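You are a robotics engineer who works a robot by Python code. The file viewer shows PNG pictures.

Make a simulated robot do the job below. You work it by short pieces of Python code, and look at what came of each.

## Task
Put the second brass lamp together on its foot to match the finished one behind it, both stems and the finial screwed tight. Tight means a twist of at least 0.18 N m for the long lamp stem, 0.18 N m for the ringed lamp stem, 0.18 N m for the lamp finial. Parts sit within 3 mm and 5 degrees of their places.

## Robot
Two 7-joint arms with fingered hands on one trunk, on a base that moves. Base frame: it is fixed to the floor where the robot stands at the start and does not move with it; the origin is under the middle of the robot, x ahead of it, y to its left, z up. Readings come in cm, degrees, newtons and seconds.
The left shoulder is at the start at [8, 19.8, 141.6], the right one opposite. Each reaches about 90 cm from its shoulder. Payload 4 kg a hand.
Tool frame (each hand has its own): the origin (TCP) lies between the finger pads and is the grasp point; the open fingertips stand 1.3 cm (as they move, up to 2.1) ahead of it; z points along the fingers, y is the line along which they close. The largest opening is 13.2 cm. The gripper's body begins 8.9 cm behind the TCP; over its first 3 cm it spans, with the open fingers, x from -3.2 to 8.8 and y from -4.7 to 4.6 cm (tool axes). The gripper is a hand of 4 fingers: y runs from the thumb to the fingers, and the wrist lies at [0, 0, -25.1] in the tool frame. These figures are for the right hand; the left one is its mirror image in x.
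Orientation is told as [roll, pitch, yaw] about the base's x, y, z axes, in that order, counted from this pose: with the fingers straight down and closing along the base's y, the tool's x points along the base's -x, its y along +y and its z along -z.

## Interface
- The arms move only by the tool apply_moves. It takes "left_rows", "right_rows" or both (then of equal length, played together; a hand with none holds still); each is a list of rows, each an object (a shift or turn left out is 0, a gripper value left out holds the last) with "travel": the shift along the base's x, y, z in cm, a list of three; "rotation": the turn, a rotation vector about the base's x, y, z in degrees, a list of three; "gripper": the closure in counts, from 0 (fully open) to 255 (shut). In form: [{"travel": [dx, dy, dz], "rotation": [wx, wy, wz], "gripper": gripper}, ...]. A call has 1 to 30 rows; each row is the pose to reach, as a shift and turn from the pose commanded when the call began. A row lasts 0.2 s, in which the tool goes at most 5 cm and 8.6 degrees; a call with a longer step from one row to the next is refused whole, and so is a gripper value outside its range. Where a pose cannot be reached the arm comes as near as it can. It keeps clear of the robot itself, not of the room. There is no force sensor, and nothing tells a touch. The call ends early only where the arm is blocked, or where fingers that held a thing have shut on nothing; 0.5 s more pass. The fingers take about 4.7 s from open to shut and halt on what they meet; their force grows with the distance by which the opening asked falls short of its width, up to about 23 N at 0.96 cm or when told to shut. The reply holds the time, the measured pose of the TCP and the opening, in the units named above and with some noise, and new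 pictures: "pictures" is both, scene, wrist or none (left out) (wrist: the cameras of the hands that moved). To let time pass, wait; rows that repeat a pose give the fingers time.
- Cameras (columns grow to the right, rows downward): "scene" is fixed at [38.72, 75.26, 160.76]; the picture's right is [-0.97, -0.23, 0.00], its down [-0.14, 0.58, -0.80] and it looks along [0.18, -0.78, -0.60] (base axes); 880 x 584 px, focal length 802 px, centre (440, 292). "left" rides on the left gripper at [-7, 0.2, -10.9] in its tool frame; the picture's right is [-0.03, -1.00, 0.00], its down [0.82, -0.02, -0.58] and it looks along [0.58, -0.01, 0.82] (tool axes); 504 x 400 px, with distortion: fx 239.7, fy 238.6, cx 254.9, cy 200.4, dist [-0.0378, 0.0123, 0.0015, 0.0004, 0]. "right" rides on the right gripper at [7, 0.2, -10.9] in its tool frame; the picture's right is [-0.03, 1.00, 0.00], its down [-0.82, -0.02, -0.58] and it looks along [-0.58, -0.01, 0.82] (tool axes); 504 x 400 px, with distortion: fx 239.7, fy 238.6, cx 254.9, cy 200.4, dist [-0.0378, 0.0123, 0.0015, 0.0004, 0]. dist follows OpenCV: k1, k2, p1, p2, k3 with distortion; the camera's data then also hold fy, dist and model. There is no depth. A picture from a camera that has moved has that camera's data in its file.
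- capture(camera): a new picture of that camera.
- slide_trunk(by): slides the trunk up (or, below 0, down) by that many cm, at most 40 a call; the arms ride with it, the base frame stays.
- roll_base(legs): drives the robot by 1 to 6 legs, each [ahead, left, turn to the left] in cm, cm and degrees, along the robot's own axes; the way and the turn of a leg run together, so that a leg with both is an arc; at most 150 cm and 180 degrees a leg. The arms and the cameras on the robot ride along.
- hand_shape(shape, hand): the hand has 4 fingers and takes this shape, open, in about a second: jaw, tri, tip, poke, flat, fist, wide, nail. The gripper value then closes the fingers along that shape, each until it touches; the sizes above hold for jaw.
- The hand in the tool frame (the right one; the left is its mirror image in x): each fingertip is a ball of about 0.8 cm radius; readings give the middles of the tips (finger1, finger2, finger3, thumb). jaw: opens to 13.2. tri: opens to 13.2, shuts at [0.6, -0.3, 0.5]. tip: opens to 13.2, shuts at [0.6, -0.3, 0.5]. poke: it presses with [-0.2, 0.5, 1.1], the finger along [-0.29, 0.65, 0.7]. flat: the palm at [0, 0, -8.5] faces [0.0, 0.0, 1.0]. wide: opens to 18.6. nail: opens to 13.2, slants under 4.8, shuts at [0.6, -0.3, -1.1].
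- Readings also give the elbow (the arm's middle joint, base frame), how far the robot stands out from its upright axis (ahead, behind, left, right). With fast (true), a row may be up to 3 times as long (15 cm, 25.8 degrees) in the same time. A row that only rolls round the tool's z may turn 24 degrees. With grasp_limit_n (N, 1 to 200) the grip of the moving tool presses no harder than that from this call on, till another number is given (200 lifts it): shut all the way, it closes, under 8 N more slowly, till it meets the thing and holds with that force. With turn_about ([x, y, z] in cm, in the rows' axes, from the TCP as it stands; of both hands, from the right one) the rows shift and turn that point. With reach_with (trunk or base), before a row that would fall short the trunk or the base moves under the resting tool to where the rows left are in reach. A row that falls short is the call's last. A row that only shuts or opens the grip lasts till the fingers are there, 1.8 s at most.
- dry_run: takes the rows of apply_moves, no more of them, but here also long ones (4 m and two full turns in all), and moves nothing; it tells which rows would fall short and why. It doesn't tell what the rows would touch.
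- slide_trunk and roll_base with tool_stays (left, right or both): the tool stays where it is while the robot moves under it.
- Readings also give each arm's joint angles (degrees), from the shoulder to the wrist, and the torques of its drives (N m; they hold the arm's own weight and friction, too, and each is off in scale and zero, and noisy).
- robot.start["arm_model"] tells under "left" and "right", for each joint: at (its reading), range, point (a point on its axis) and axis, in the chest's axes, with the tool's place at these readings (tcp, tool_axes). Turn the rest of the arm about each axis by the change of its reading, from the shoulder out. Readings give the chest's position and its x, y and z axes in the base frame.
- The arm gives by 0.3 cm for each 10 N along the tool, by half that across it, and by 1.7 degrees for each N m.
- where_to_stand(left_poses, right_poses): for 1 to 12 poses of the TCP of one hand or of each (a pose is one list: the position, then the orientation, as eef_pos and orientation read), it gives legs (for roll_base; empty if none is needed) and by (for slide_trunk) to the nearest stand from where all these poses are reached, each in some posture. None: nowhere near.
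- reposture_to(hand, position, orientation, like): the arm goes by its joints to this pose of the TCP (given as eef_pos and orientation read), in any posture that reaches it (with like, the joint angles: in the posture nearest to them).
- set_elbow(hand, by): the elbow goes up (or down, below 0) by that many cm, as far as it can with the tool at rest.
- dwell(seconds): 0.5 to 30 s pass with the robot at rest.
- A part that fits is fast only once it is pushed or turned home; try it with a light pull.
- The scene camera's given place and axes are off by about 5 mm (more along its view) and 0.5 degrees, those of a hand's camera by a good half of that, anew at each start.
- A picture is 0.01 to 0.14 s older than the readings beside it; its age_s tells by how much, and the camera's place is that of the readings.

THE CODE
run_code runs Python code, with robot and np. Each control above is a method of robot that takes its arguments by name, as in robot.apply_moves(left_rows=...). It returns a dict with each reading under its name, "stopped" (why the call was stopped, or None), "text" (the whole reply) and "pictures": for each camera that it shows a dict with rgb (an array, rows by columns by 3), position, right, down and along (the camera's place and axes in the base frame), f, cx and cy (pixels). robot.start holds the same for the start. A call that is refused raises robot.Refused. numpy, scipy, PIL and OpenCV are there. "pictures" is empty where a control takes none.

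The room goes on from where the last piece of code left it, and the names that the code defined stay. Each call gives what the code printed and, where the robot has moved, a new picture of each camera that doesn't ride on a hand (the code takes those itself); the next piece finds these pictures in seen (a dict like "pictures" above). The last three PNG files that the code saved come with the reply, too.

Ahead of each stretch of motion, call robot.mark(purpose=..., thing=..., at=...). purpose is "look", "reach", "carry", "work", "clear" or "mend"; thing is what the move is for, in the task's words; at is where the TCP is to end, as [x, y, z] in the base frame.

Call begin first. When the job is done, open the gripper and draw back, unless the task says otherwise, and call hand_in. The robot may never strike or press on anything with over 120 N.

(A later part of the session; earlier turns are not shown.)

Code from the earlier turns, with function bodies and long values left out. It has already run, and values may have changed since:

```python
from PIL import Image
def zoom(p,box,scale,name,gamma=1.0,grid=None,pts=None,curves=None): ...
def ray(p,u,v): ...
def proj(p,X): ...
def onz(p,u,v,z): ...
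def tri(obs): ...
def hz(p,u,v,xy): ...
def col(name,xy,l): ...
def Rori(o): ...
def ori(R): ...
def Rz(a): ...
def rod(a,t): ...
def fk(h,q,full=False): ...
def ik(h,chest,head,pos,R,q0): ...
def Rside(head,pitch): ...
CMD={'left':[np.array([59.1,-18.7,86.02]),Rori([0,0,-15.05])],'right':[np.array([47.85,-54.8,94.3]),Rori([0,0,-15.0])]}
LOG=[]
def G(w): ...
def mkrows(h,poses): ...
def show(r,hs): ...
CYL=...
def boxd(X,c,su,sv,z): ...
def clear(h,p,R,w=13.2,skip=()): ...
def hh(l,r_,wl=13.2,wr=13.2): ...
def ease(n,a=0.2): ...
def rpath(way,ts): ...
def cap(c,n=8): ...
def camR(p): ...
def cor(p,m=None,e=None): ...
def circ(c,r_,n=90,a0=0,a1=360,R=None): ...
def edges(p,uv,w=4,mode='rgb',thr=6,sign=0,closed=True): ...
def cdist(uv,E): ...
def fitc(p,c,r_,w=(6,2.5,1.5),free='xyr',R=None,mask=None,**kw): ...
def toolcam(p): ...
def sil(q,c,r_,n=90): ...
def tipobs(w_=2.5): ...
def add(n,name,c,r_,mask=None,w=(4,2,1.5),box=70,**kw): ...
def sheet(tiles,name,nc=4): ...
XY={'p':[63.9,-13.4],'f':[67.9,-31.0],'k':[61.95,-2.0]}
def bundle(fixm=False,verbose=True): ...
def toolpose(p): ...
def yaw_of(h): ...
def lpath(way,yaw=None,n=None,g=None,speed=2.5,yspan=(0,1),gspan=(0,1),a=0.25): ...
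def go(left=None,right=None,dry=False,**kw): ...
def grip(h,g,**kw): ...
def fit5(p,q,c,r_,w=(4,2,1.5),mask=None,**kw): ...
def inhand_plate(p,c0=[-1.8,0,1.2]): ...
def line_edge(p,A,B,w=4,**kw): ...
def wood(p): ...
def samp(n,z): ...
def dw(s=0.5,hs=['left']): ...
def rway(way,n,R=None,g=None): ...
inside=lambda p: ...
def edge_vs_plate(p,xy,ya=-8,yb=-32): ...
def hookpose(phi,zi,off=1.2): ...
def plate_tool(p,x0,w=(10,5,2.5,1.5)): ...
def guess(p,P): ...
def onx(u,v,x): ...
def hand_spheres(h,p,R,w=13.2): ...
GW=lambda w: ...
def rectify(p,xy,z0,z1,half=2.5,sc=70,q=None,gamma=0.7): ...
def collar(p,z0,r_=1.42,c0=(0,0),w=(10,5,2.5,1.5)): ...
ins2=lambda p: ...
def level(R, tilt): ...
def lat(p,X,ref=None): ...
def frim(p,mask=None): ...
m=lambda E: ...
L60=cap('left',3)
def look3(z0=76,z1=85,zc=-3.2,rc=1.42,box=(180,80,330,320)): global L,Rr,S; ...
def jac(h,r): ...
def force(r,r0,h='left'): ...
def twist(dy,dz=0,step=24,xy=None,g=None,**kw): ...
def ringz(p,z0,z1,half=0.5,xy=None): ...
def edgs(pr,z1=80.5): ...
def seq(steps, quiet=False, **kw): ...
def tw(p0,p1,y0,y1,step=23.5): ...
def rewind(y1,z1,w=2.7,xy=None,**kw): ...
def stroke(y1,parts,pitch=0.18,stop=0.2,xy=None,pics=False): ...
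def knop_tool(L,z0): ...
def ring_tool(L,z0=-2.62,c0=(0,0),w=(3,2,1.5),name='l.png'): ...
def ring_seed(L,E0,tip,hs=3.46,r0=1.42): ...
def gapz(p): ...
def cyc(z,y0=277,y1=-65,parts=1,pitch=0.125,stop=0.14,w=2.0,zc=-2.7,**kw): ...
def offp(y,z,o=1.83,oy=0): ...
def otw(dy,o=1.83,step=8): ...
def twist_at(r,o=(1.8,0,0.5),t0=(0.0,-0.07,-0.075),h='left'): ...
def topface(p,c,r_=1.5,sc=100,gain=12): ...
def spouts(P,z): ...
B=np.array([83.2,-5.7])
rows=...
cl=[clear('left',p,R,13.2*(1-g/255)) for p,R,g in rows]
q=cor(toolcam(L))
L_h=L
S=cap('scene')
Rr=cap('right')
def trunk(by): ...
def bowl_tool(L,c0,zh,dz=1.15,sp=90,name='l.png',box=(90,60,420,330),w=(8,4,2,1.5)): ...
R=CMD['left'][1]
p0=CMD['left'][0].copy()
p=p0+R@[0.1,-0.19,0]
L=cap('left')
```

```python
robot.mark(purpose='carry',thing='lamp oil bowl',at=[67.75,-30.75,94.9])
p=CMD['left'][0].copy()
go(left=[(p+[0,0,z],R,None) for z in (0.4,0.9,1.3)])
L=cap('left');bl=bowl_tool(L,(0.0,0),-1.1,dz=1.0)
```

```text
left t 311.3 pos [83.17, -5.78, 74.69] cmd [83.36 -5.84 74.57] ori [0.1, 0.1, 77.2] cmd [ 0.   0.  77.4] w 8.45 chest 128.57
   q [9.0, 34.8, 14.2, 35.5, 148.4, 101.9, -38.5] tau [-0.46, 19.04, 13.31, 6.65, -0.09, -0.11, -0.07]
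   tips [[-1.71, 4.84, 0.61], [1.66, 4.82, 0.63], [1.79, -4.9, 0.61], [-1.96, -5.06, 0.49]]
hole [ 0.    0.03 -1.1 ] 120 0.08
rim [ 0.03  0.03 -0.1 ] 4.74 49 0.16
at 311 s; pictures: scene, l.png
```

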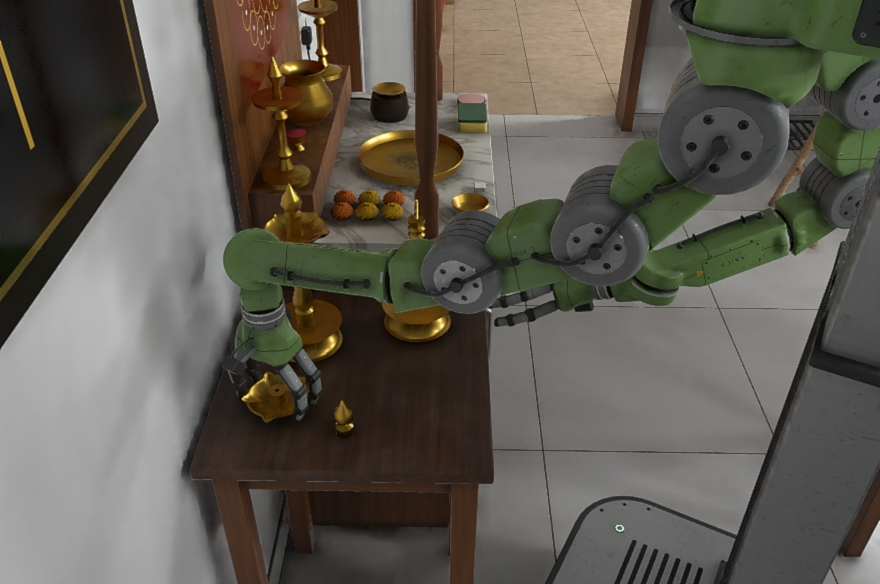

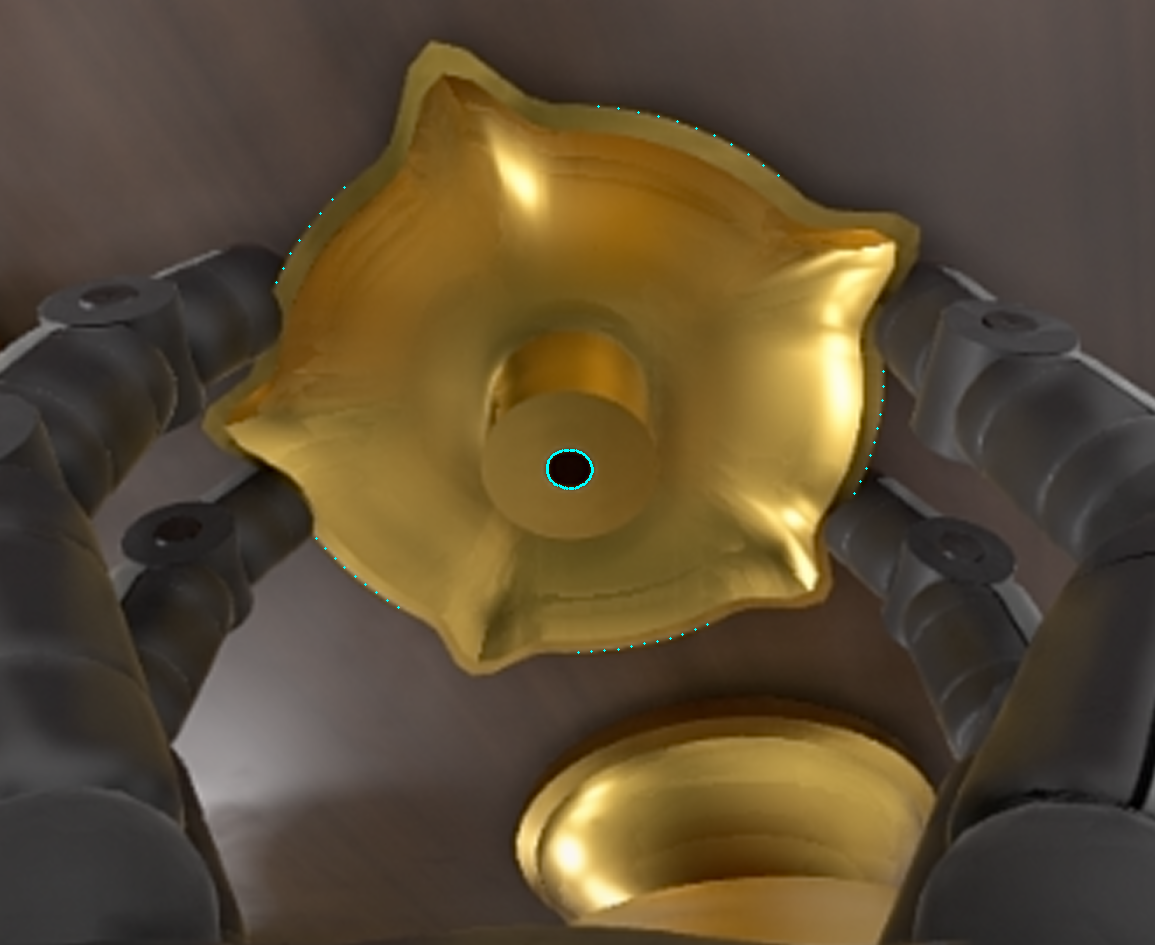

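```python
CYL.pop('bowl')
print([clear('left',CMD['left'][0]+[0,0,d],R,8.5) for d in (0,5,10,13.5)])
trunk(13.5)
L=cap('left',4);h,c,_,_=bowl_tool(L,(0.0,0),-1.1,dz=1.0,name=None);assert np.abs(h[:2]).max()<0.15
p0=CMD['left'][0];F=np.array([67.8,-30.95])
rows=lpath([p0+[-2.5,0,2],[73,-8.5,95.5],[68.5,-16,99.4],[67.7,-24,100.2],[F[0],F[1]+1.5,100.1],[*F,99.6],[*F,98.7]],yaw=19.2,n=18)
cl=[clear('left',p,R,8.5) for p,R,g in rows];print(cl)
print([round(np.hypot(*(p[:2]-[84.5,-21.65]))-11.4,1) for p,_,_ in rows])
go(left=rows,dry=True)
assert all(d>2 for k,d in cl)
go(left=rows)
look3(z0=91,z1=100.5,zc=None,box=(150,20,360,260));bl=bowl_tool(L,(0.0,0),-1.1,dz=1.0,box=(90,20,420,290))
```

```text
[('table', np.float64(1.2)), ('ref2', np.float64(4.2)), ('ref2', np.float64(4.0)), ('ref2', np.float64(5.4))]
left t 313.4 pos [83.24, -5.6, 88.04] cmd [83.36 -5.84 88.07] ori [0.2, 0.1, 77.2] cmd [ 0.   0.  77.4] w 8.45 chest 141.76
   q [9.0, 33.9, 17.1, 33.2, 148.5, 101.6, -38.4] tau [-0.56, 18.07, 13.46, 7.07, 0.02, -0.11, -0.04]
   tips [[-1.71, 4.84, 0.61], [1.66, 4.82, 0.63], [1.79, -4.9, 0.61], [-1.96, -5.06, 0.49]]
right t 313.4 pos [52.45, -37.91, 90.89] cmd [ 52.5 -38.   90.7] ori [0.1, 68.4, 169.9] cmd [  0.  68. 170.] w 13.16 chest 141.76
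   q [-36.9, -49.6, 27.2, 92.3, 89.8, 34.7, -5.9] tau [1.17, -2.54, 4.1, 7.63, -0.63, -0.2, -0.21]
   tips [[1.85, 7.38, 0.6], [-1.84, 7.42, 0.44], [-1.81, -7.33, 0.45], [1.77, -7.43, 0.49]]
chest moved 13.189999999999998
hole [ 0.    0.03 -1.1 ] 120 0.07
rim [ 0.03  0.04 -0.1 ] 4.736 39 0.19
[('ref2', np.float64(5.7)), ('ref2', np.float64(5.9)), ('ref2', np.float64(5.4)), ('ref2', np.float64(5.0)), ('ref2', np.float64(4.6)), ('ref2', np.float64(4.6)), ('ref2', np.float64(5.1)), ('ref2', np.float64(5.9)), ('ref2', np.float64(6.0)), ('ref2', np.float64(6.0)), ('ref2', np.float64(6.2)), ('lstud', np.float64(5.0)), ('lstud', np.float64(2.8)), ('lstud', np.float64(2.0)), ('lstud', np.float64(2.9)), ('lstud', np.float64(4.3)), ('pillar', np.float64(3.9)), ('pillar', np.float64(3.9))]
[np.float64(4.5), np.float64(4.6), np.float64(4.9), np.float64(5.3), np.float64(5.6), np.float64(5.9), np.float64(6.1), np.float64(6.1), np.float64(5.9), np.float64(5.7), np.float64(5.3), np.float64(5.3), np.float64(5.4), np.float64(5.9), np.float64(6.5), np.float64(7.3), np.float64(7.7), np.float64(7.7)]
every row is in reach
left fingertips at the last pose, as now bent (base frame): [[67.9, -25.8, 98.2], [64.4, -26.8, 98.2], [67.6, -36.1, 98.2], [71.2, -35.1, 98.2]]
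Traceback (most recent call last):
  File "code138", line 10, in <module>
    assert all(d>2 for k,d in cl)
           ~~~^^^^^^^^^^^^^^^^^^^
AssertionError
at 313 s; pictures: scene
```

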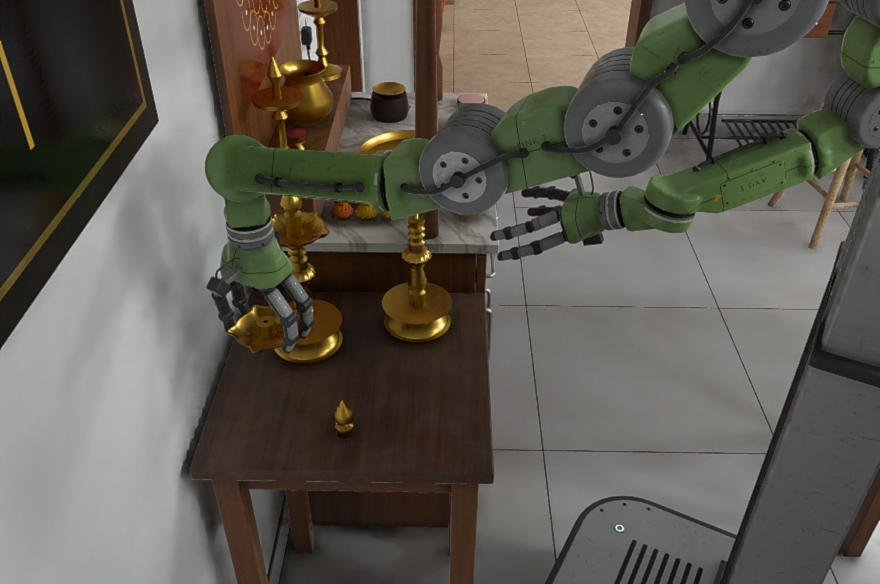

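```python
go(left=rows)
look3(z0=91,z1=100.5,zc=None,box=(150,20,360,260));bl=bowl_tool(L,(0.0,0),-1.1,dz=1.0,box=(90,20,420,290))
```

```text
left t 317.6 pos [67.7, -30.96, 98.93] cmd [ 67.8  -30.95  98.7 ] ori [0.2, 0.1, 19.0] cmd [ 0.   0.  19.2] w 8.45 chest 141.73
   q [-23.5, 9.9, 49.7, 45.2, 131.1, 132.6, -81.2] tau [-0.09, 15.62, 14.51, 6.77, -0.11, 0.06, -0.12]
   tips [[-1.71, 4.84, 0.61], [1.66, 4.82, 0.63], [1.79, -4.9, 0.61], [-1.96, -5.06, 0.49]]
hole [ 0.    0.03 -1.1 ] 120 0.08
rim [ 0.03  0.04 -0.1 ] 4.733 46 0.2
at 318 s; pictures: scene, s.png, l.png
```

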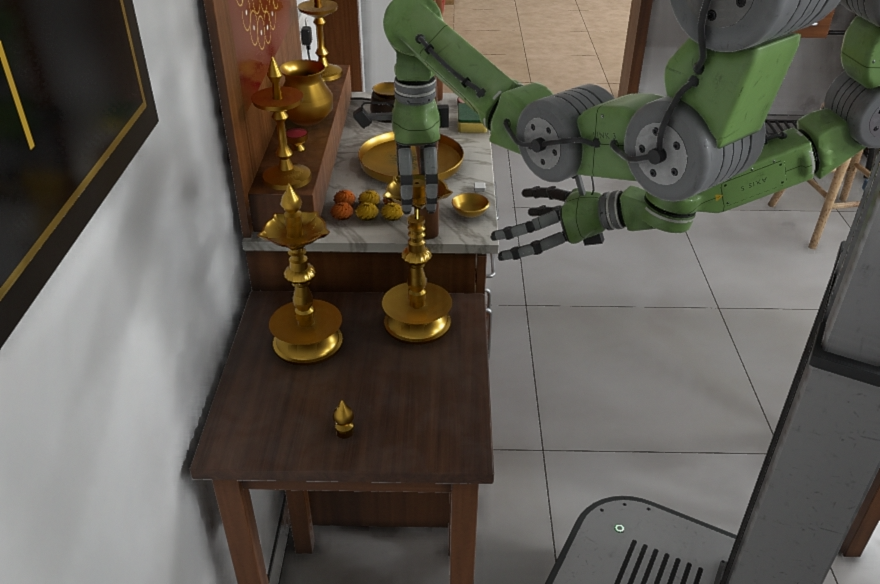

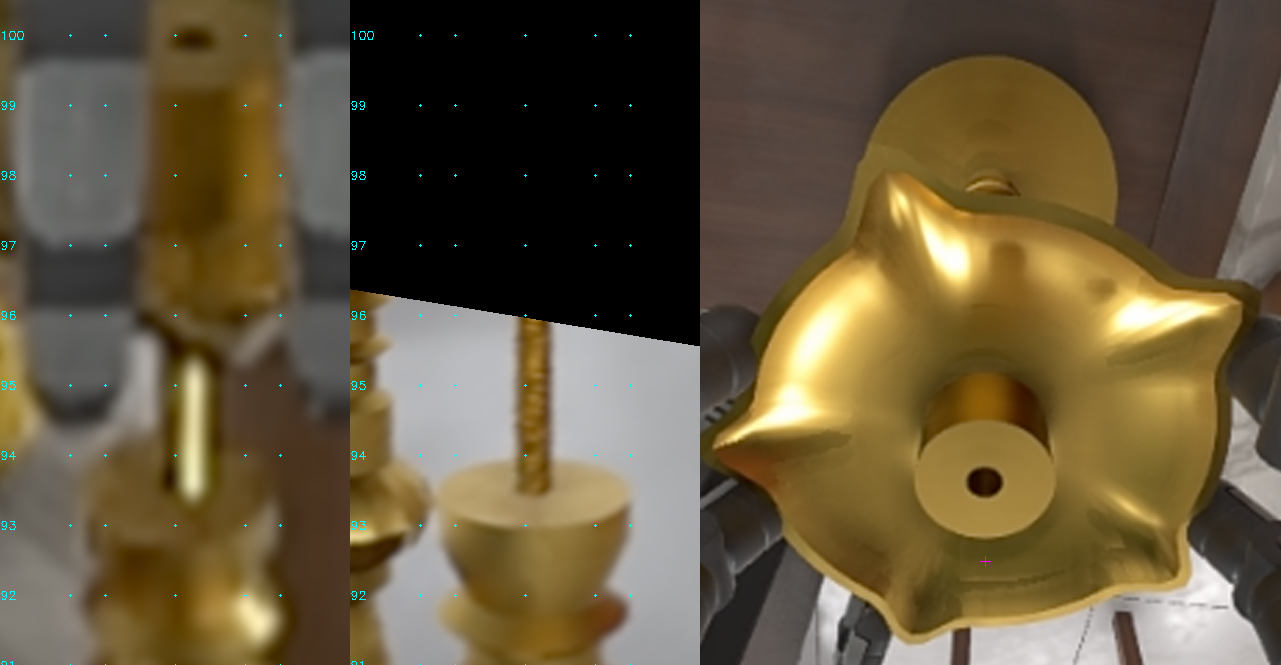

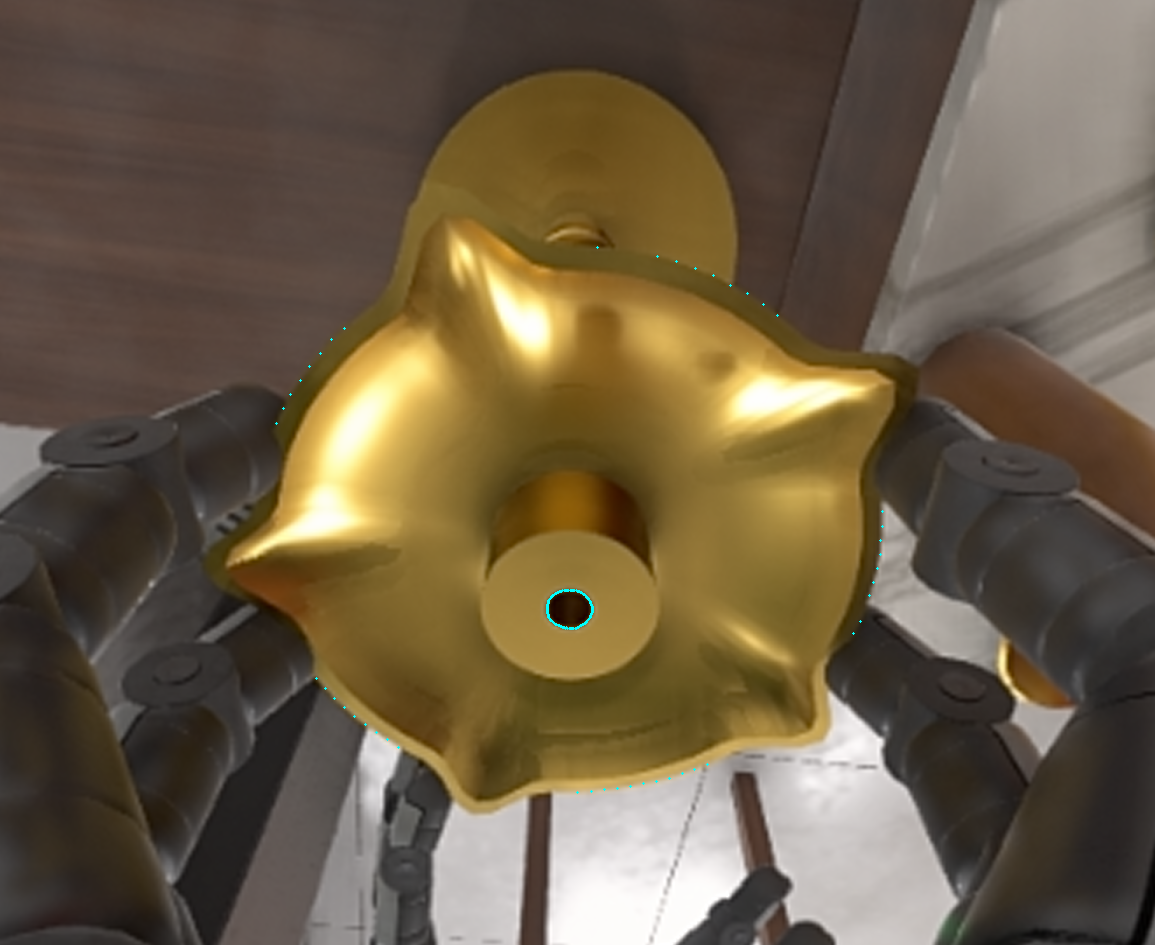

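```python
m=lambda E:(E[:,1]<68)|((E[:,0]>270)&(E[:,1]<97))
for fr in ('xy','xyz'):
    c2,r_,E2,sd=fitc(toolcam(L),[-0.3,0.1,21.9],5.97,w=(4,2,1.5),mode='rgb',thr=6,free=fr,mask=m);print(c2,len(E2),sd)
print(frim(S),frim(Rr))
```

```text
[-0.21  0.07 21.9 ] 51 0.09376647086583377
[-0.21  0.07 21.89] 51 0.0947273413041833
[ 67.78 -30.68  72.75] [ 67.83 -30.79  72.75]
at 318 s; pictures: none, as the robot has not moved
```

```python
r_free=LOG[-1][0];R=CMD['left'][1];F=F+[0.02,0.07]
go(left=[(np.r_[F,z],R,None) for z in (98.45,98.1,97.8,97.45)])
print('F',force(LOG[-1][0],r_free),twist_at(LOG[-1][0],(0,0,0)))
look3(z0=91,z1=100.5,zc=None,box=(150,20,360,260));bl=bowl_tool(L,(0.0,0),-1.1,dz=1.0,name=None)
```

```text
left t 318.8 pos [67.89, -30.87, 97.6] cmd [ 67.82 -30.88  97.45] ori [0.2, 0.0, 19.0] cmd [ 0.   0.  19.2] w 8.33 chest 141.83
   q [-23.5, 10.0, 47.7, 45.7, 132.7, 130.2, -79.6] tau [-1.48, 13.96, 12.78, 6.54, 0.55, 0.56, -0.03]
   tips [[-1.74, 4.76, 0.6], [1.76, 4.81, 0.62], [1.79, -4.9, 0.61], [-1.96, -5.06, 0.49]]
F [1.85 2.11 2.97] [-2.7  -0.78  0.04]
hole [ 0.04  0.04 -1.1 ] 120 0.09
rim [ 0.01  0.09 -0.1 ] 4.752 37 0.31
at 319 s; pictures: scene, s.png
```

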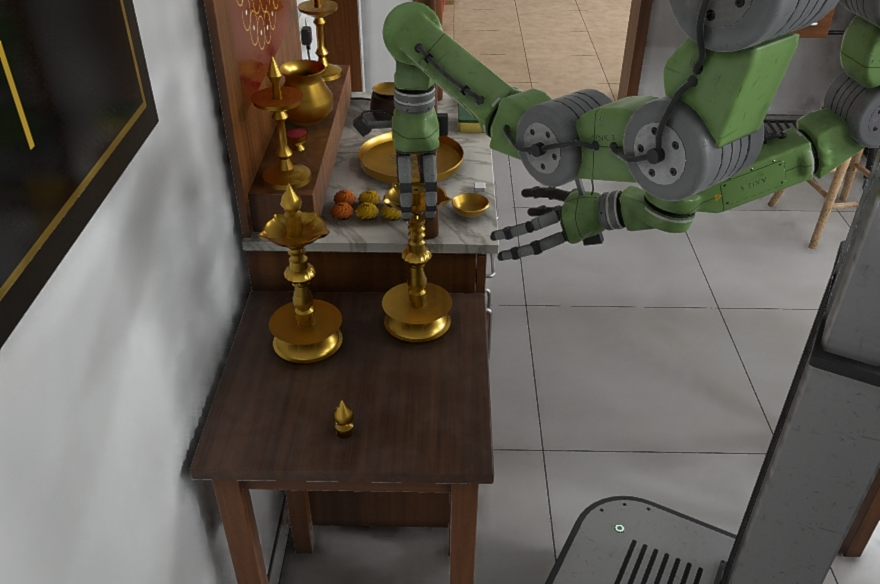

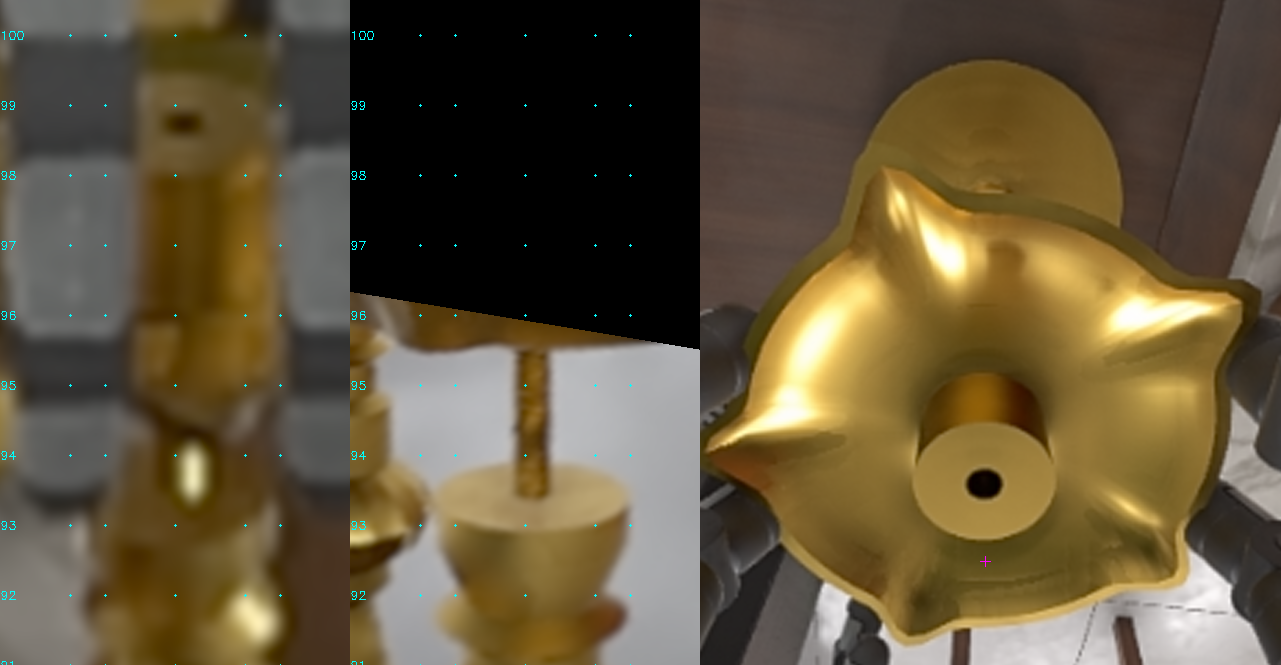

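```python
F=F+[0.04,0.01]
go(left=[(np.r_[F,z],Rori([0,0,18.3]),None) for z in (97.0,96.4,95.8,95.25,94.85,94.65)])
print('F',force(LOG[-1][0],r_free),twist_at(LOG[-1][0],(0,0,0)))
look3(z0=91,z1=100.5,zc=None,box=(150,20,360,260));bl=bowl_tool(L,(0.0,0),-1.1,dz=1.0,name=None)
Image.fromarray(np.hstack([rectify(p_,XY['fin'],71,80,half=2.3,sc=80) for p_ in (S,L60)])).save('r.png')
```

```text
left t 320.2 pos [67.82, -30.84, 94.82] cmd [ 67.86 -30.87  94.65] ori [0.2, 0.1, 17.9] cmd [ 0.   0.  18.3] w 8.33 chest 141.76
   q [-23.4, 11.4, 42.8, 45.7, 136.3, 124.4, -77.1] tau [0.57, 14.93, 13.03, 6.86, 0.01, -0.22, -0.06]
   tips [[-1.74, 4.76, 0.6], [1.76, 4.81, 0.62], [1.79, -4.9, 0.61], [-1.87, -4.97, 0.58]]
F [-2.24  0.65  3.54] [ 0.79 -0.69  0.02]
hole [ 0.31  0.13 -1.1 ] 60 0.34
rim [ 0.23  0.03 -0.1 ] 4.621 40 0.33
at 320 s; pictures: scene, s.png, r.png
```

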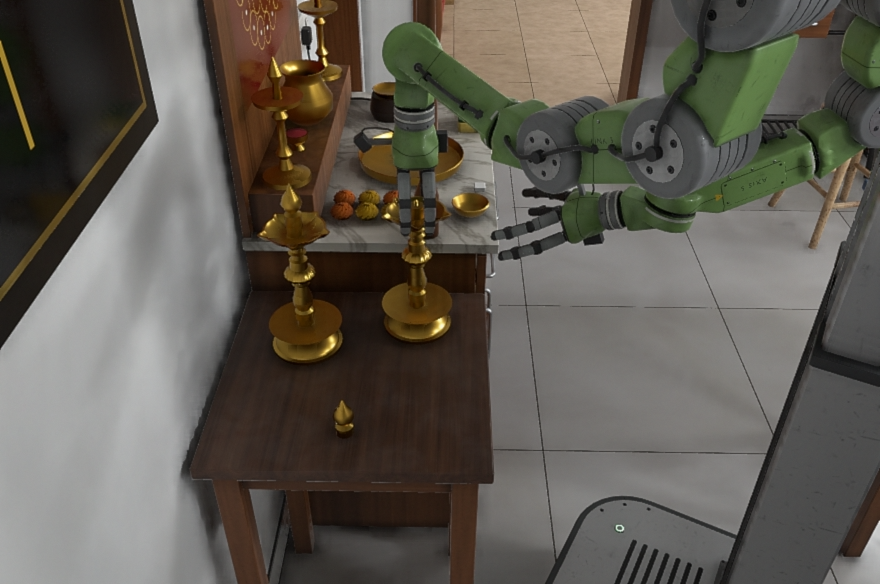

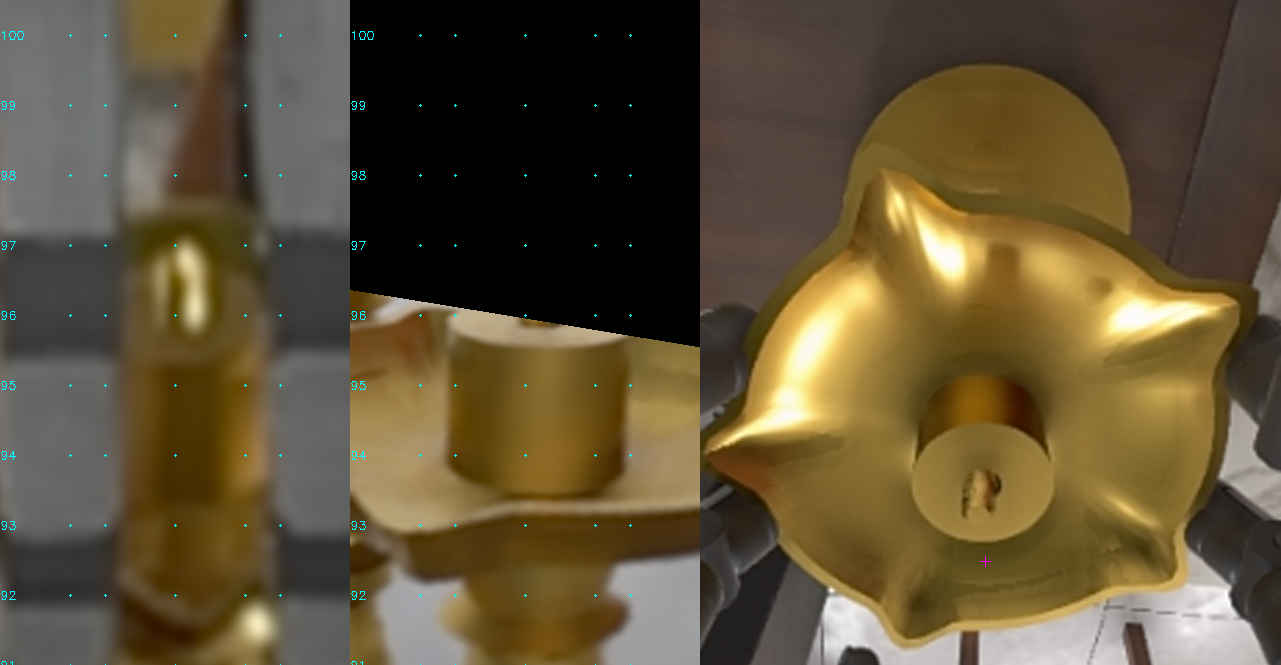

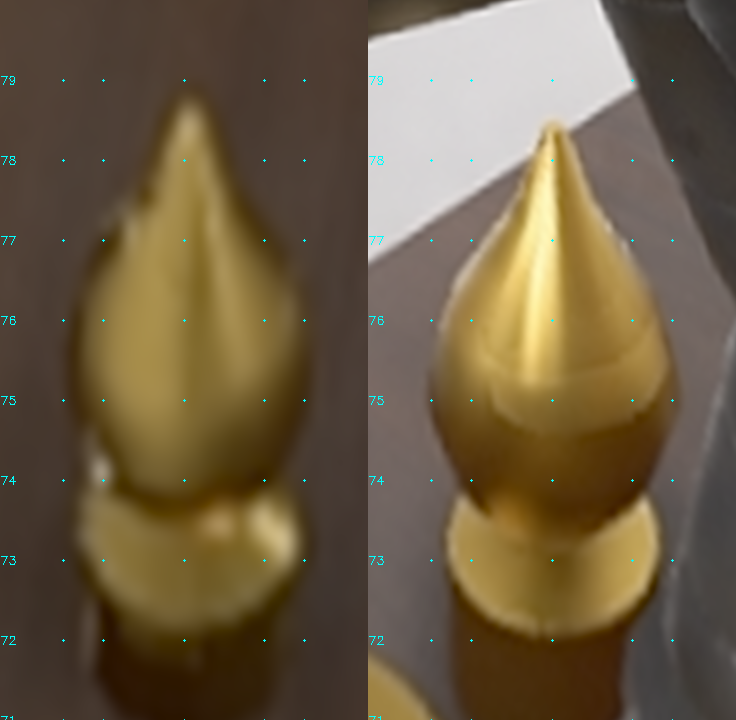

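```python
f=XY['f'];CYL.update(bowl=(*f,4.75,93.4,94.9),hub=(*f,1.3,93.4,95.9))
Q=np.array([71.72,-3.3]);p0=CMD['left'][0]
rows=lpath([p0+[0,0,2],p0+[0.0,0.4,4.6],[67.7,-26.5,100.3],[67.8,-17,98],[69.5,-8,90],[Q[0]-0.3,Q[1]-0.5,83],[*Q,80],[*Q,75.7]],yaw=140,n=22,g=(10.6,3.3),gspan=(0.2,0.8),yspan=(0.09,0.97))
cl=[clear('left',p,R,13.2*(1-g/255)) for p,R,g in rows];print(cl);print(np.round(np.diff([ori(R)[2] for _,R,_ in rows]),1).max())
t=robot.dry_run(left_rows=mkrows('left',rows))['text'];print(t)
assert t.startswith('every') and all(d>2 for k,d in cl if k.startswith('ref')) and min(d for k,d in cl)>0.35
robot.mark(purpose='clear',thing='lamp oil bowl',at=[67.85,-30.5,99.3])
grip('left',G(10.6),quiet=True)
L_c=cap('left');r_c=LOG[-1][0]
robot.mark(purpose='reach',thing='lamp finial',at=[float(Q[0]),float(Q[1]),75.7])
go(left=rows)
L=cap('left');q=cor(toolcam(L));zt=LOG[-1][0]['left_eef_pos'][2]
zoom(L,(190,110,320,260),6,'l.png',0.8,curves=[proj(q,circ(np.array([0.1,0,zt-z]),rr,40)) for z,rr in ((72,1.27),(73.2,1.3),(75.3,1.5))],pts=proj(q,[0.1,0,zt-78.6]))
S=cap('scene');Rr=cap('right')
Image.fromarray(np.hstack([rectify(S,XY['f'],84,104,half=6,sc=45),rectify(S,[84.5,-21.65],84,104,half=6,sc=45)])).save('s.png')
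```

```text
[('bowl', np.float64(0.6)), ('bowl', np.float64(0.9)), ('bowl', np.float64(2.2)), ('bowl', np.float64(3.4)), ('lstud', np.float64(3.3)), ('lstud', np.float64(2.5)), ('bowl', np.float64(3.5)), ('bowl', np.float64(3.4)), ('bowl', np.float64(5.0)), ('ref2', np.float64(6.3)), ('ref2', np.float64(6.2)), ('ref2', np.float64(6.9)), ('ref2', np.float64(7.6)), ('ref2', np.float64(9.0)), ('fin', np.float64(7.7)), ('fin', np.float64(5.5)), ('fin', np.float64(3.3)), ('fin', np.float64(1.3)), ('fin', np.float64(0.6)), ('fin', np.float64(0.6)), ('fin', np.float64(0.6)), ('fin', np.float64(0.6))]
7.7
every row is in reach
left fingertips at the last pose, as now bent (base frame): [[67.2, -5.7, 75.2], [69.9, -8.1, 75.2], [76.2, -0.7, 75.2], [73.4, 1.8, 75.2]]
left t 326.6 pos [71.58, -3.34, 75.7] cmd [71.72 -3.3  75.7 ] ori [0.1, -0.2, 139.7] cmd [  0.   0. 140.] w 3.3 chest 141.76
   q [10.7, 13.3, 11.5, 51.2, 153.1, 90.8, 27.3] tau [-0.37, 11.43, 10.26, 6.01, -0.04, 0.02, -0.13]
   tips [[-1.77, 2.56, 0.56], [1.73, 2.45, 0.53], [1.85, -2.47, 0.52], [-1.81, -2.34, 0.49]]
at 327 s; pictures: scene, l.png, s.png
```

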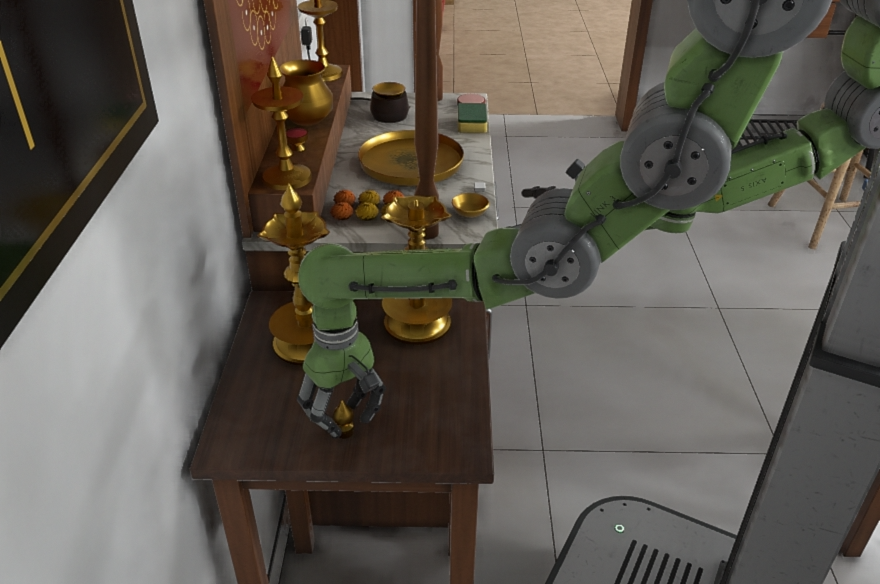

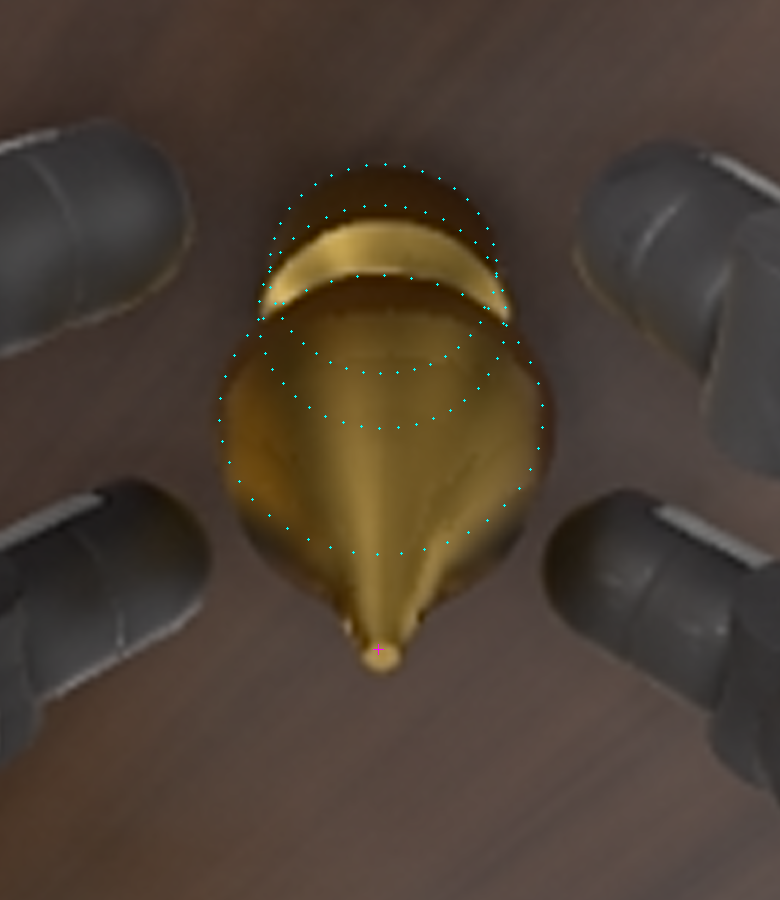

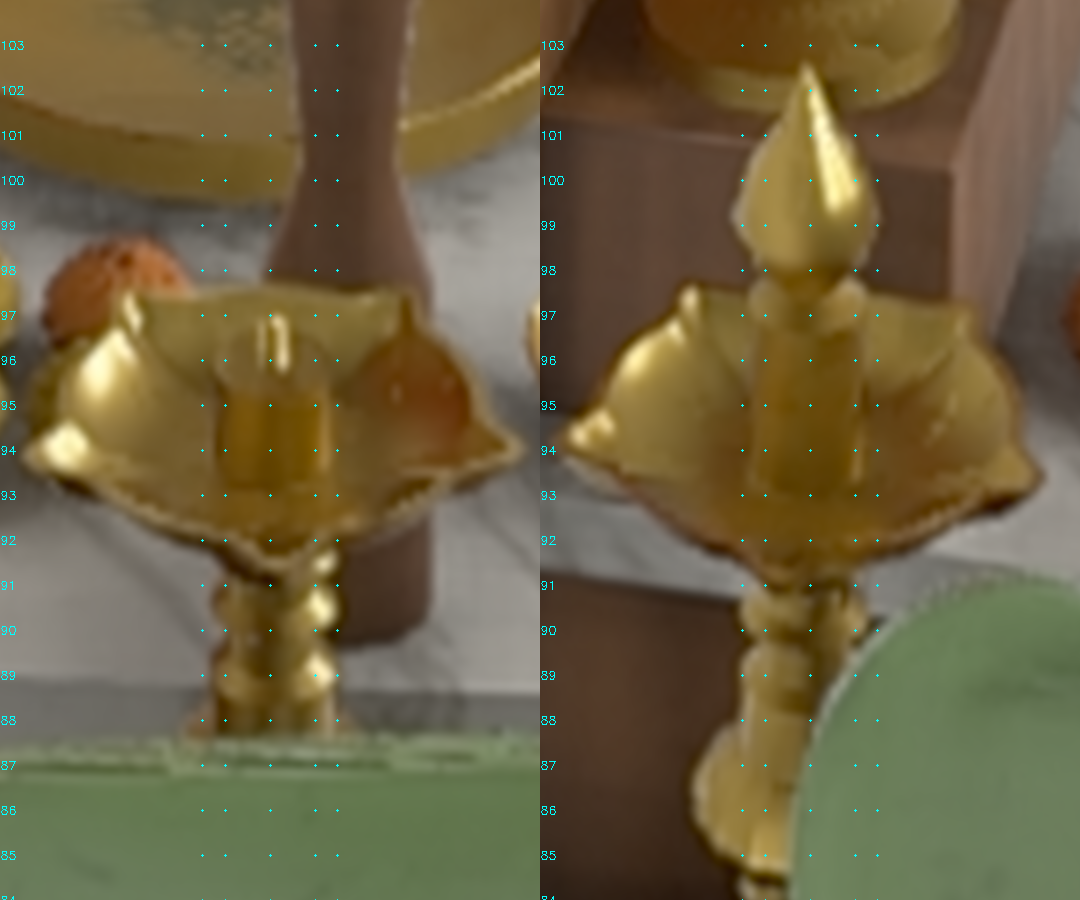

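```python
L_pre=L;S_pre=S
grip('left',255,grasp_limit_n=12)
def fin_view(L,zt=75.7,c=(0.12,-0.03),name=None):
    q=cor(toolcam(L))
    return zoom(L,(190,110,320,260),4.5,name,0.8,curves=[proj(q,circ(np.array([*c,zt-z]),rr,40)) for z,rr in ((72,1.27),(75.3,1.53))],pts=proj(q,[*c,zt-78.65]))
L=cap('left');S=cap('scene')
Image.fromarray(np.hstack([fin_view(L_pre),fin_view(L)])).save('l.png')
Image.fromarray(np.hstack([rectify(p_,XY['fin'],71,80,half=2.3,sc=70) for p_ in (S_pre,S)])).save('s.png')
```

```text
left t 328.9 pos [71.58, -3.36, 75.74] cmd [71.72 -3.3  75.7 ] ori [-0.1, -0.2, 139.7] cmd [  0.   0. 140.] w 0.29 chest 141.76
   q [10.6, 13.1, 11.7, 51.5, 153.0, 90.9, 27.2] tau [-0.51, 12.05, 11.05, 6.38, -0.06, 0.0, -0.09]
   tips [[-1.73, 0.53, 0.42], [1.78, 0.66, 0.27], [1.76, -0.54, 0.29], [-1.94, -0.62, 0.37]]
at 329 s; pictures: scene, l.png, s.png
```

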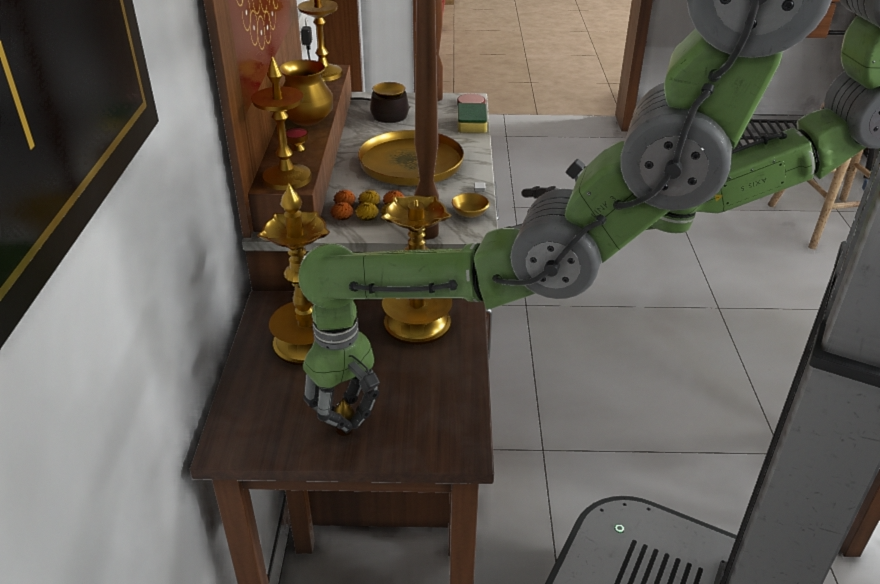

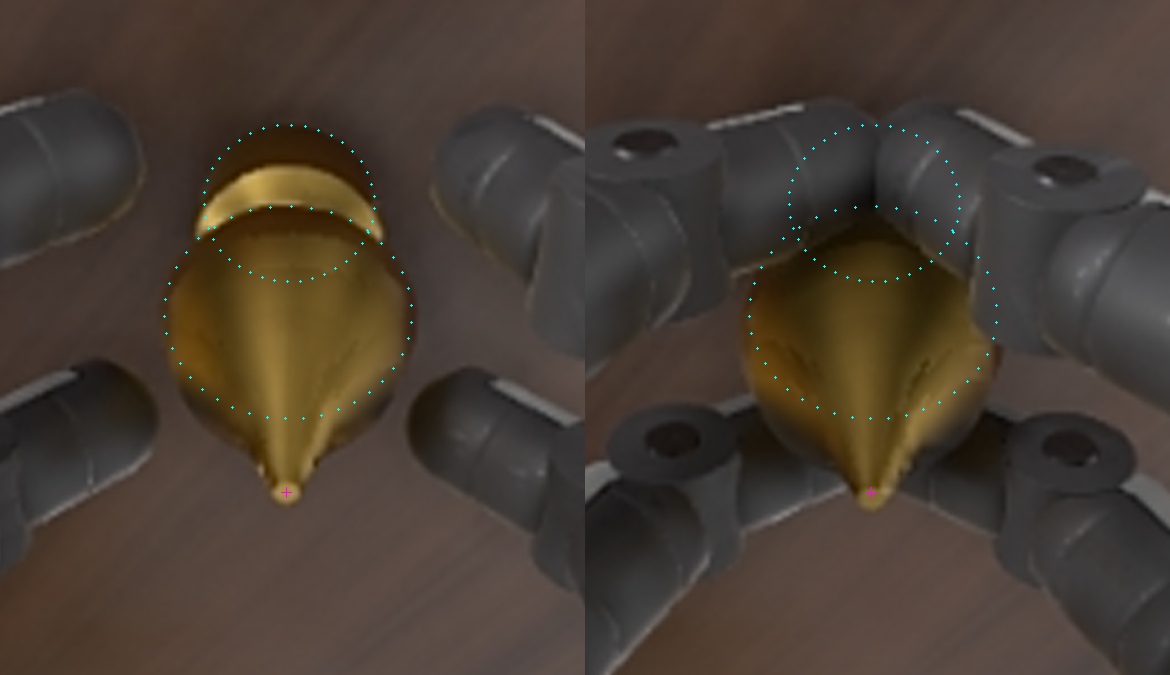

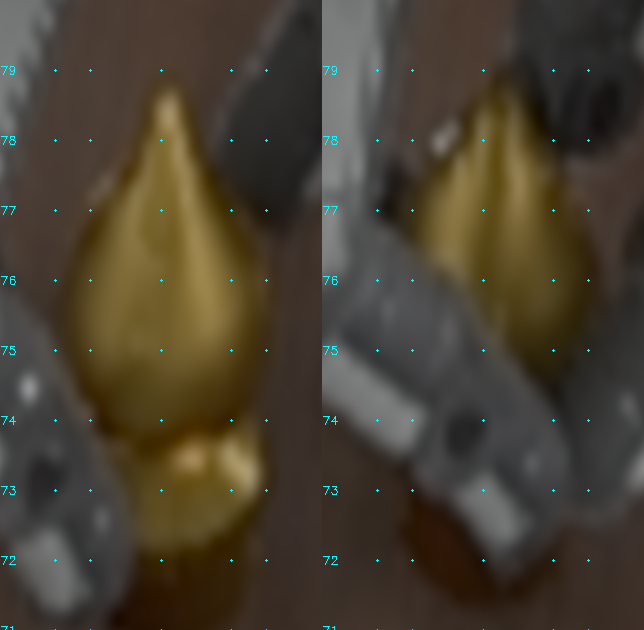

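```python
robot.mark(purpose='mend',thing='lamp finial',at=[71.8,-3.4,76.2])
R=CMD['left'][1];p0=CMD['left'][0].copy();p=p0+[0,0,-0.8]+R@[0.15,0,0]
go(left=[((p0+p)/2,R,None),(p,R,None),(p,R,G(2.2)),(p+[0,0,0.65],R,None),(p+[0,0,1.3],R,None)])
L=cap('left');S=cap('scene');zt=LOG[-1][0]['left_eef_pos'][2]
Image.fromarray(np.hstack([fin_view(L_pre),fin_view(L,zt)])).save('l.png')
Image.fromarray(np.hstack([rectify(p_,XY['fin'],70,80,half=2.3,sc=70) for p_ in (S_pre,S)])).save('s.png')
```

```text
left t 331.1 pos [71.76, -3.4, 76.37] cmd [71.83 -3.4  76.2 ] ori [-0.1, -0.2, 139.7] cmd [  0.   0. 140.] w 2.24 chest 141.76
   q [10.6, 12.3, 12.7, 52.6, 152.3, 92.8, 26.5] tau [-0.17, 12.07, 10.19, 5.26, -0.12, -0.07, -0.07]
   tips [[-1.82, 1.83, 0.57], [1.73, 1.93, 0.5], [1.79, -1.95, 0.54], [-1.82, -1.99, 0.51]]
at 331 s; pictures: scene, l.png, s.png
```

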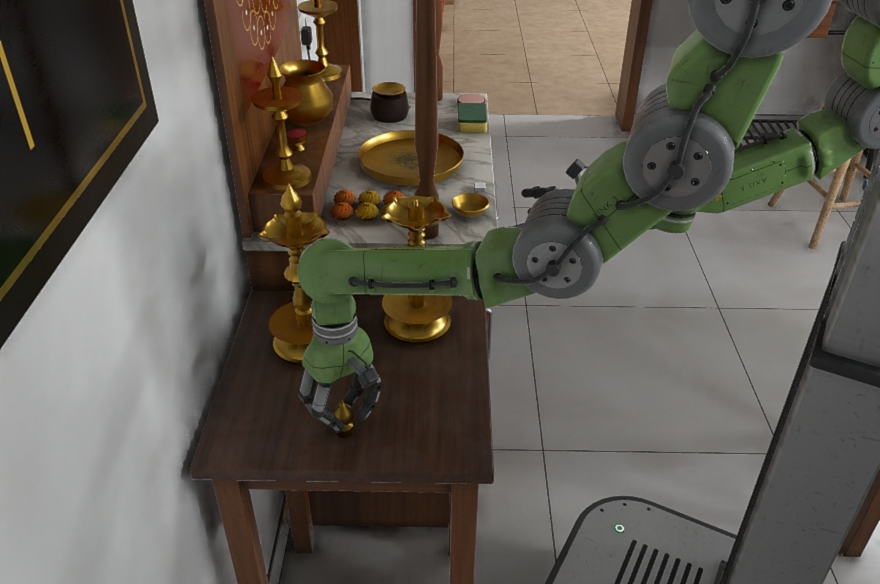

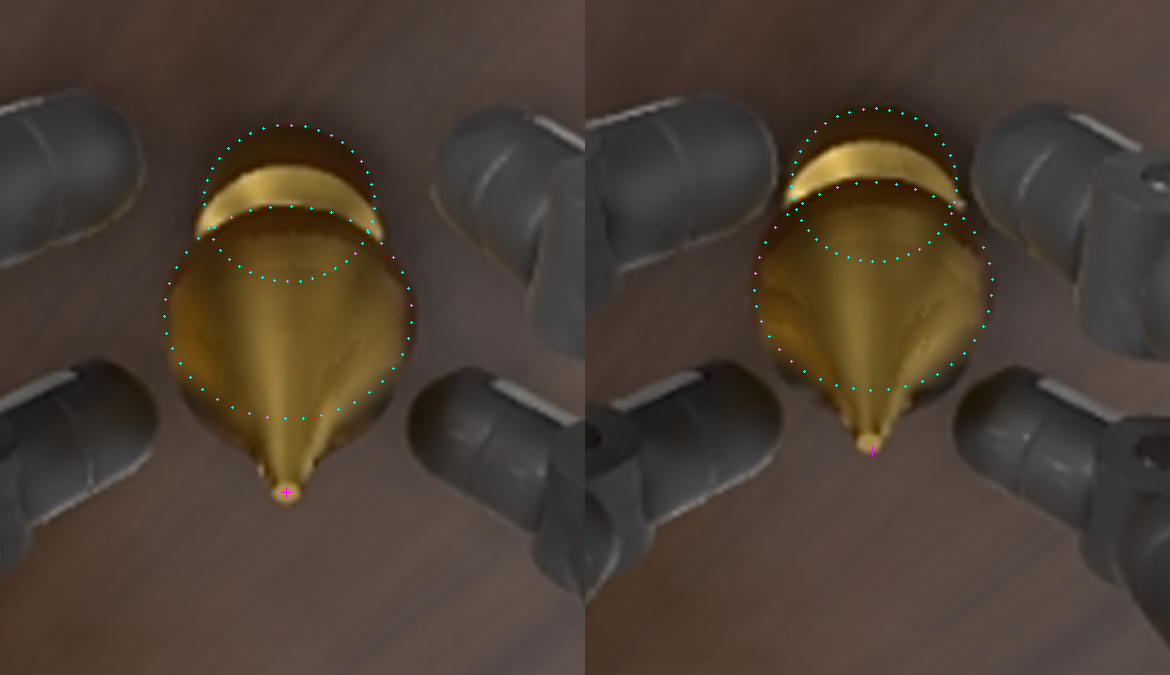

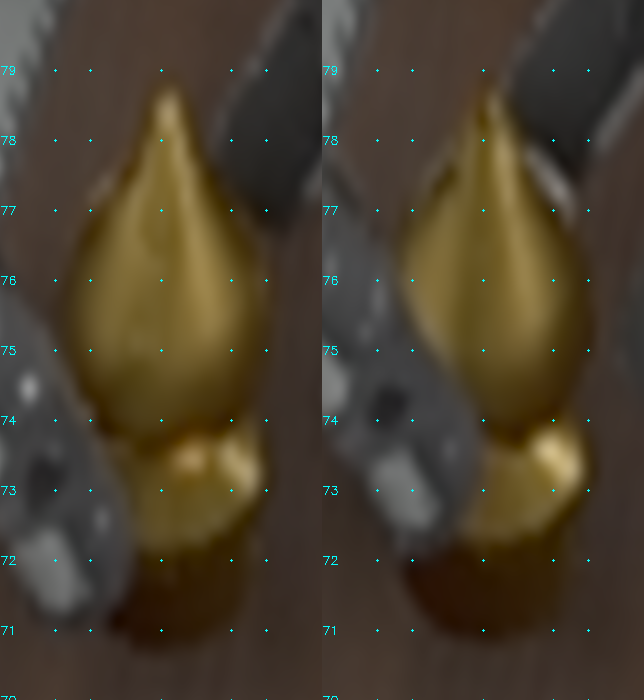

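```python
robot.mark(purpose='reach',thing='lamp finial',at=[71.8,-3.4,76.15])
L_pre=L;S_pre=S;z_pre=zt
p=CMD['left'][0]+R@[-0.05,0,0]+[0,0,-0.08]
go(left=[(p,R,G(1.9)),(p,R,255)],grasp_limit_n=5)
L=cap('left');S=cap('scene');zt=LOG[-1][0]['left_eef_pos'][2]
Image.fromarray(np.hstack([fin_view(L_pre,z_pre),fin_view(L,zt)])).save('l.png')
Image.fromarray(np.hstack([rectify(p_,XY['fin'],70,80,half=2.3,sc=70) for p_ in (S_pre,S)])).save('s.png')
```

```text
left t 333.0 pos [71.8, -3.45, 76.42] cmd [71.8  -3.36 76.12] ori [-0.1, -0.1, 139.7] cmd [  0.   0. 140.] w 0.0 chest 141.76
   q [10.5, 12.4, 12.8, 52.6, 152.3, 92.8, 26.6] tau [0.01, 9.96, 8.6, 4.29, 0.01, 0.23, -0.09]
   tips [[-1.76, 0.69, 0.61], [1.75, 0.66, 0.59], [1.86, -0.88, 0.48], [-1.96, -0.57, 0.59]]
at 333 s; pictures: scene, l.png, s.png
```

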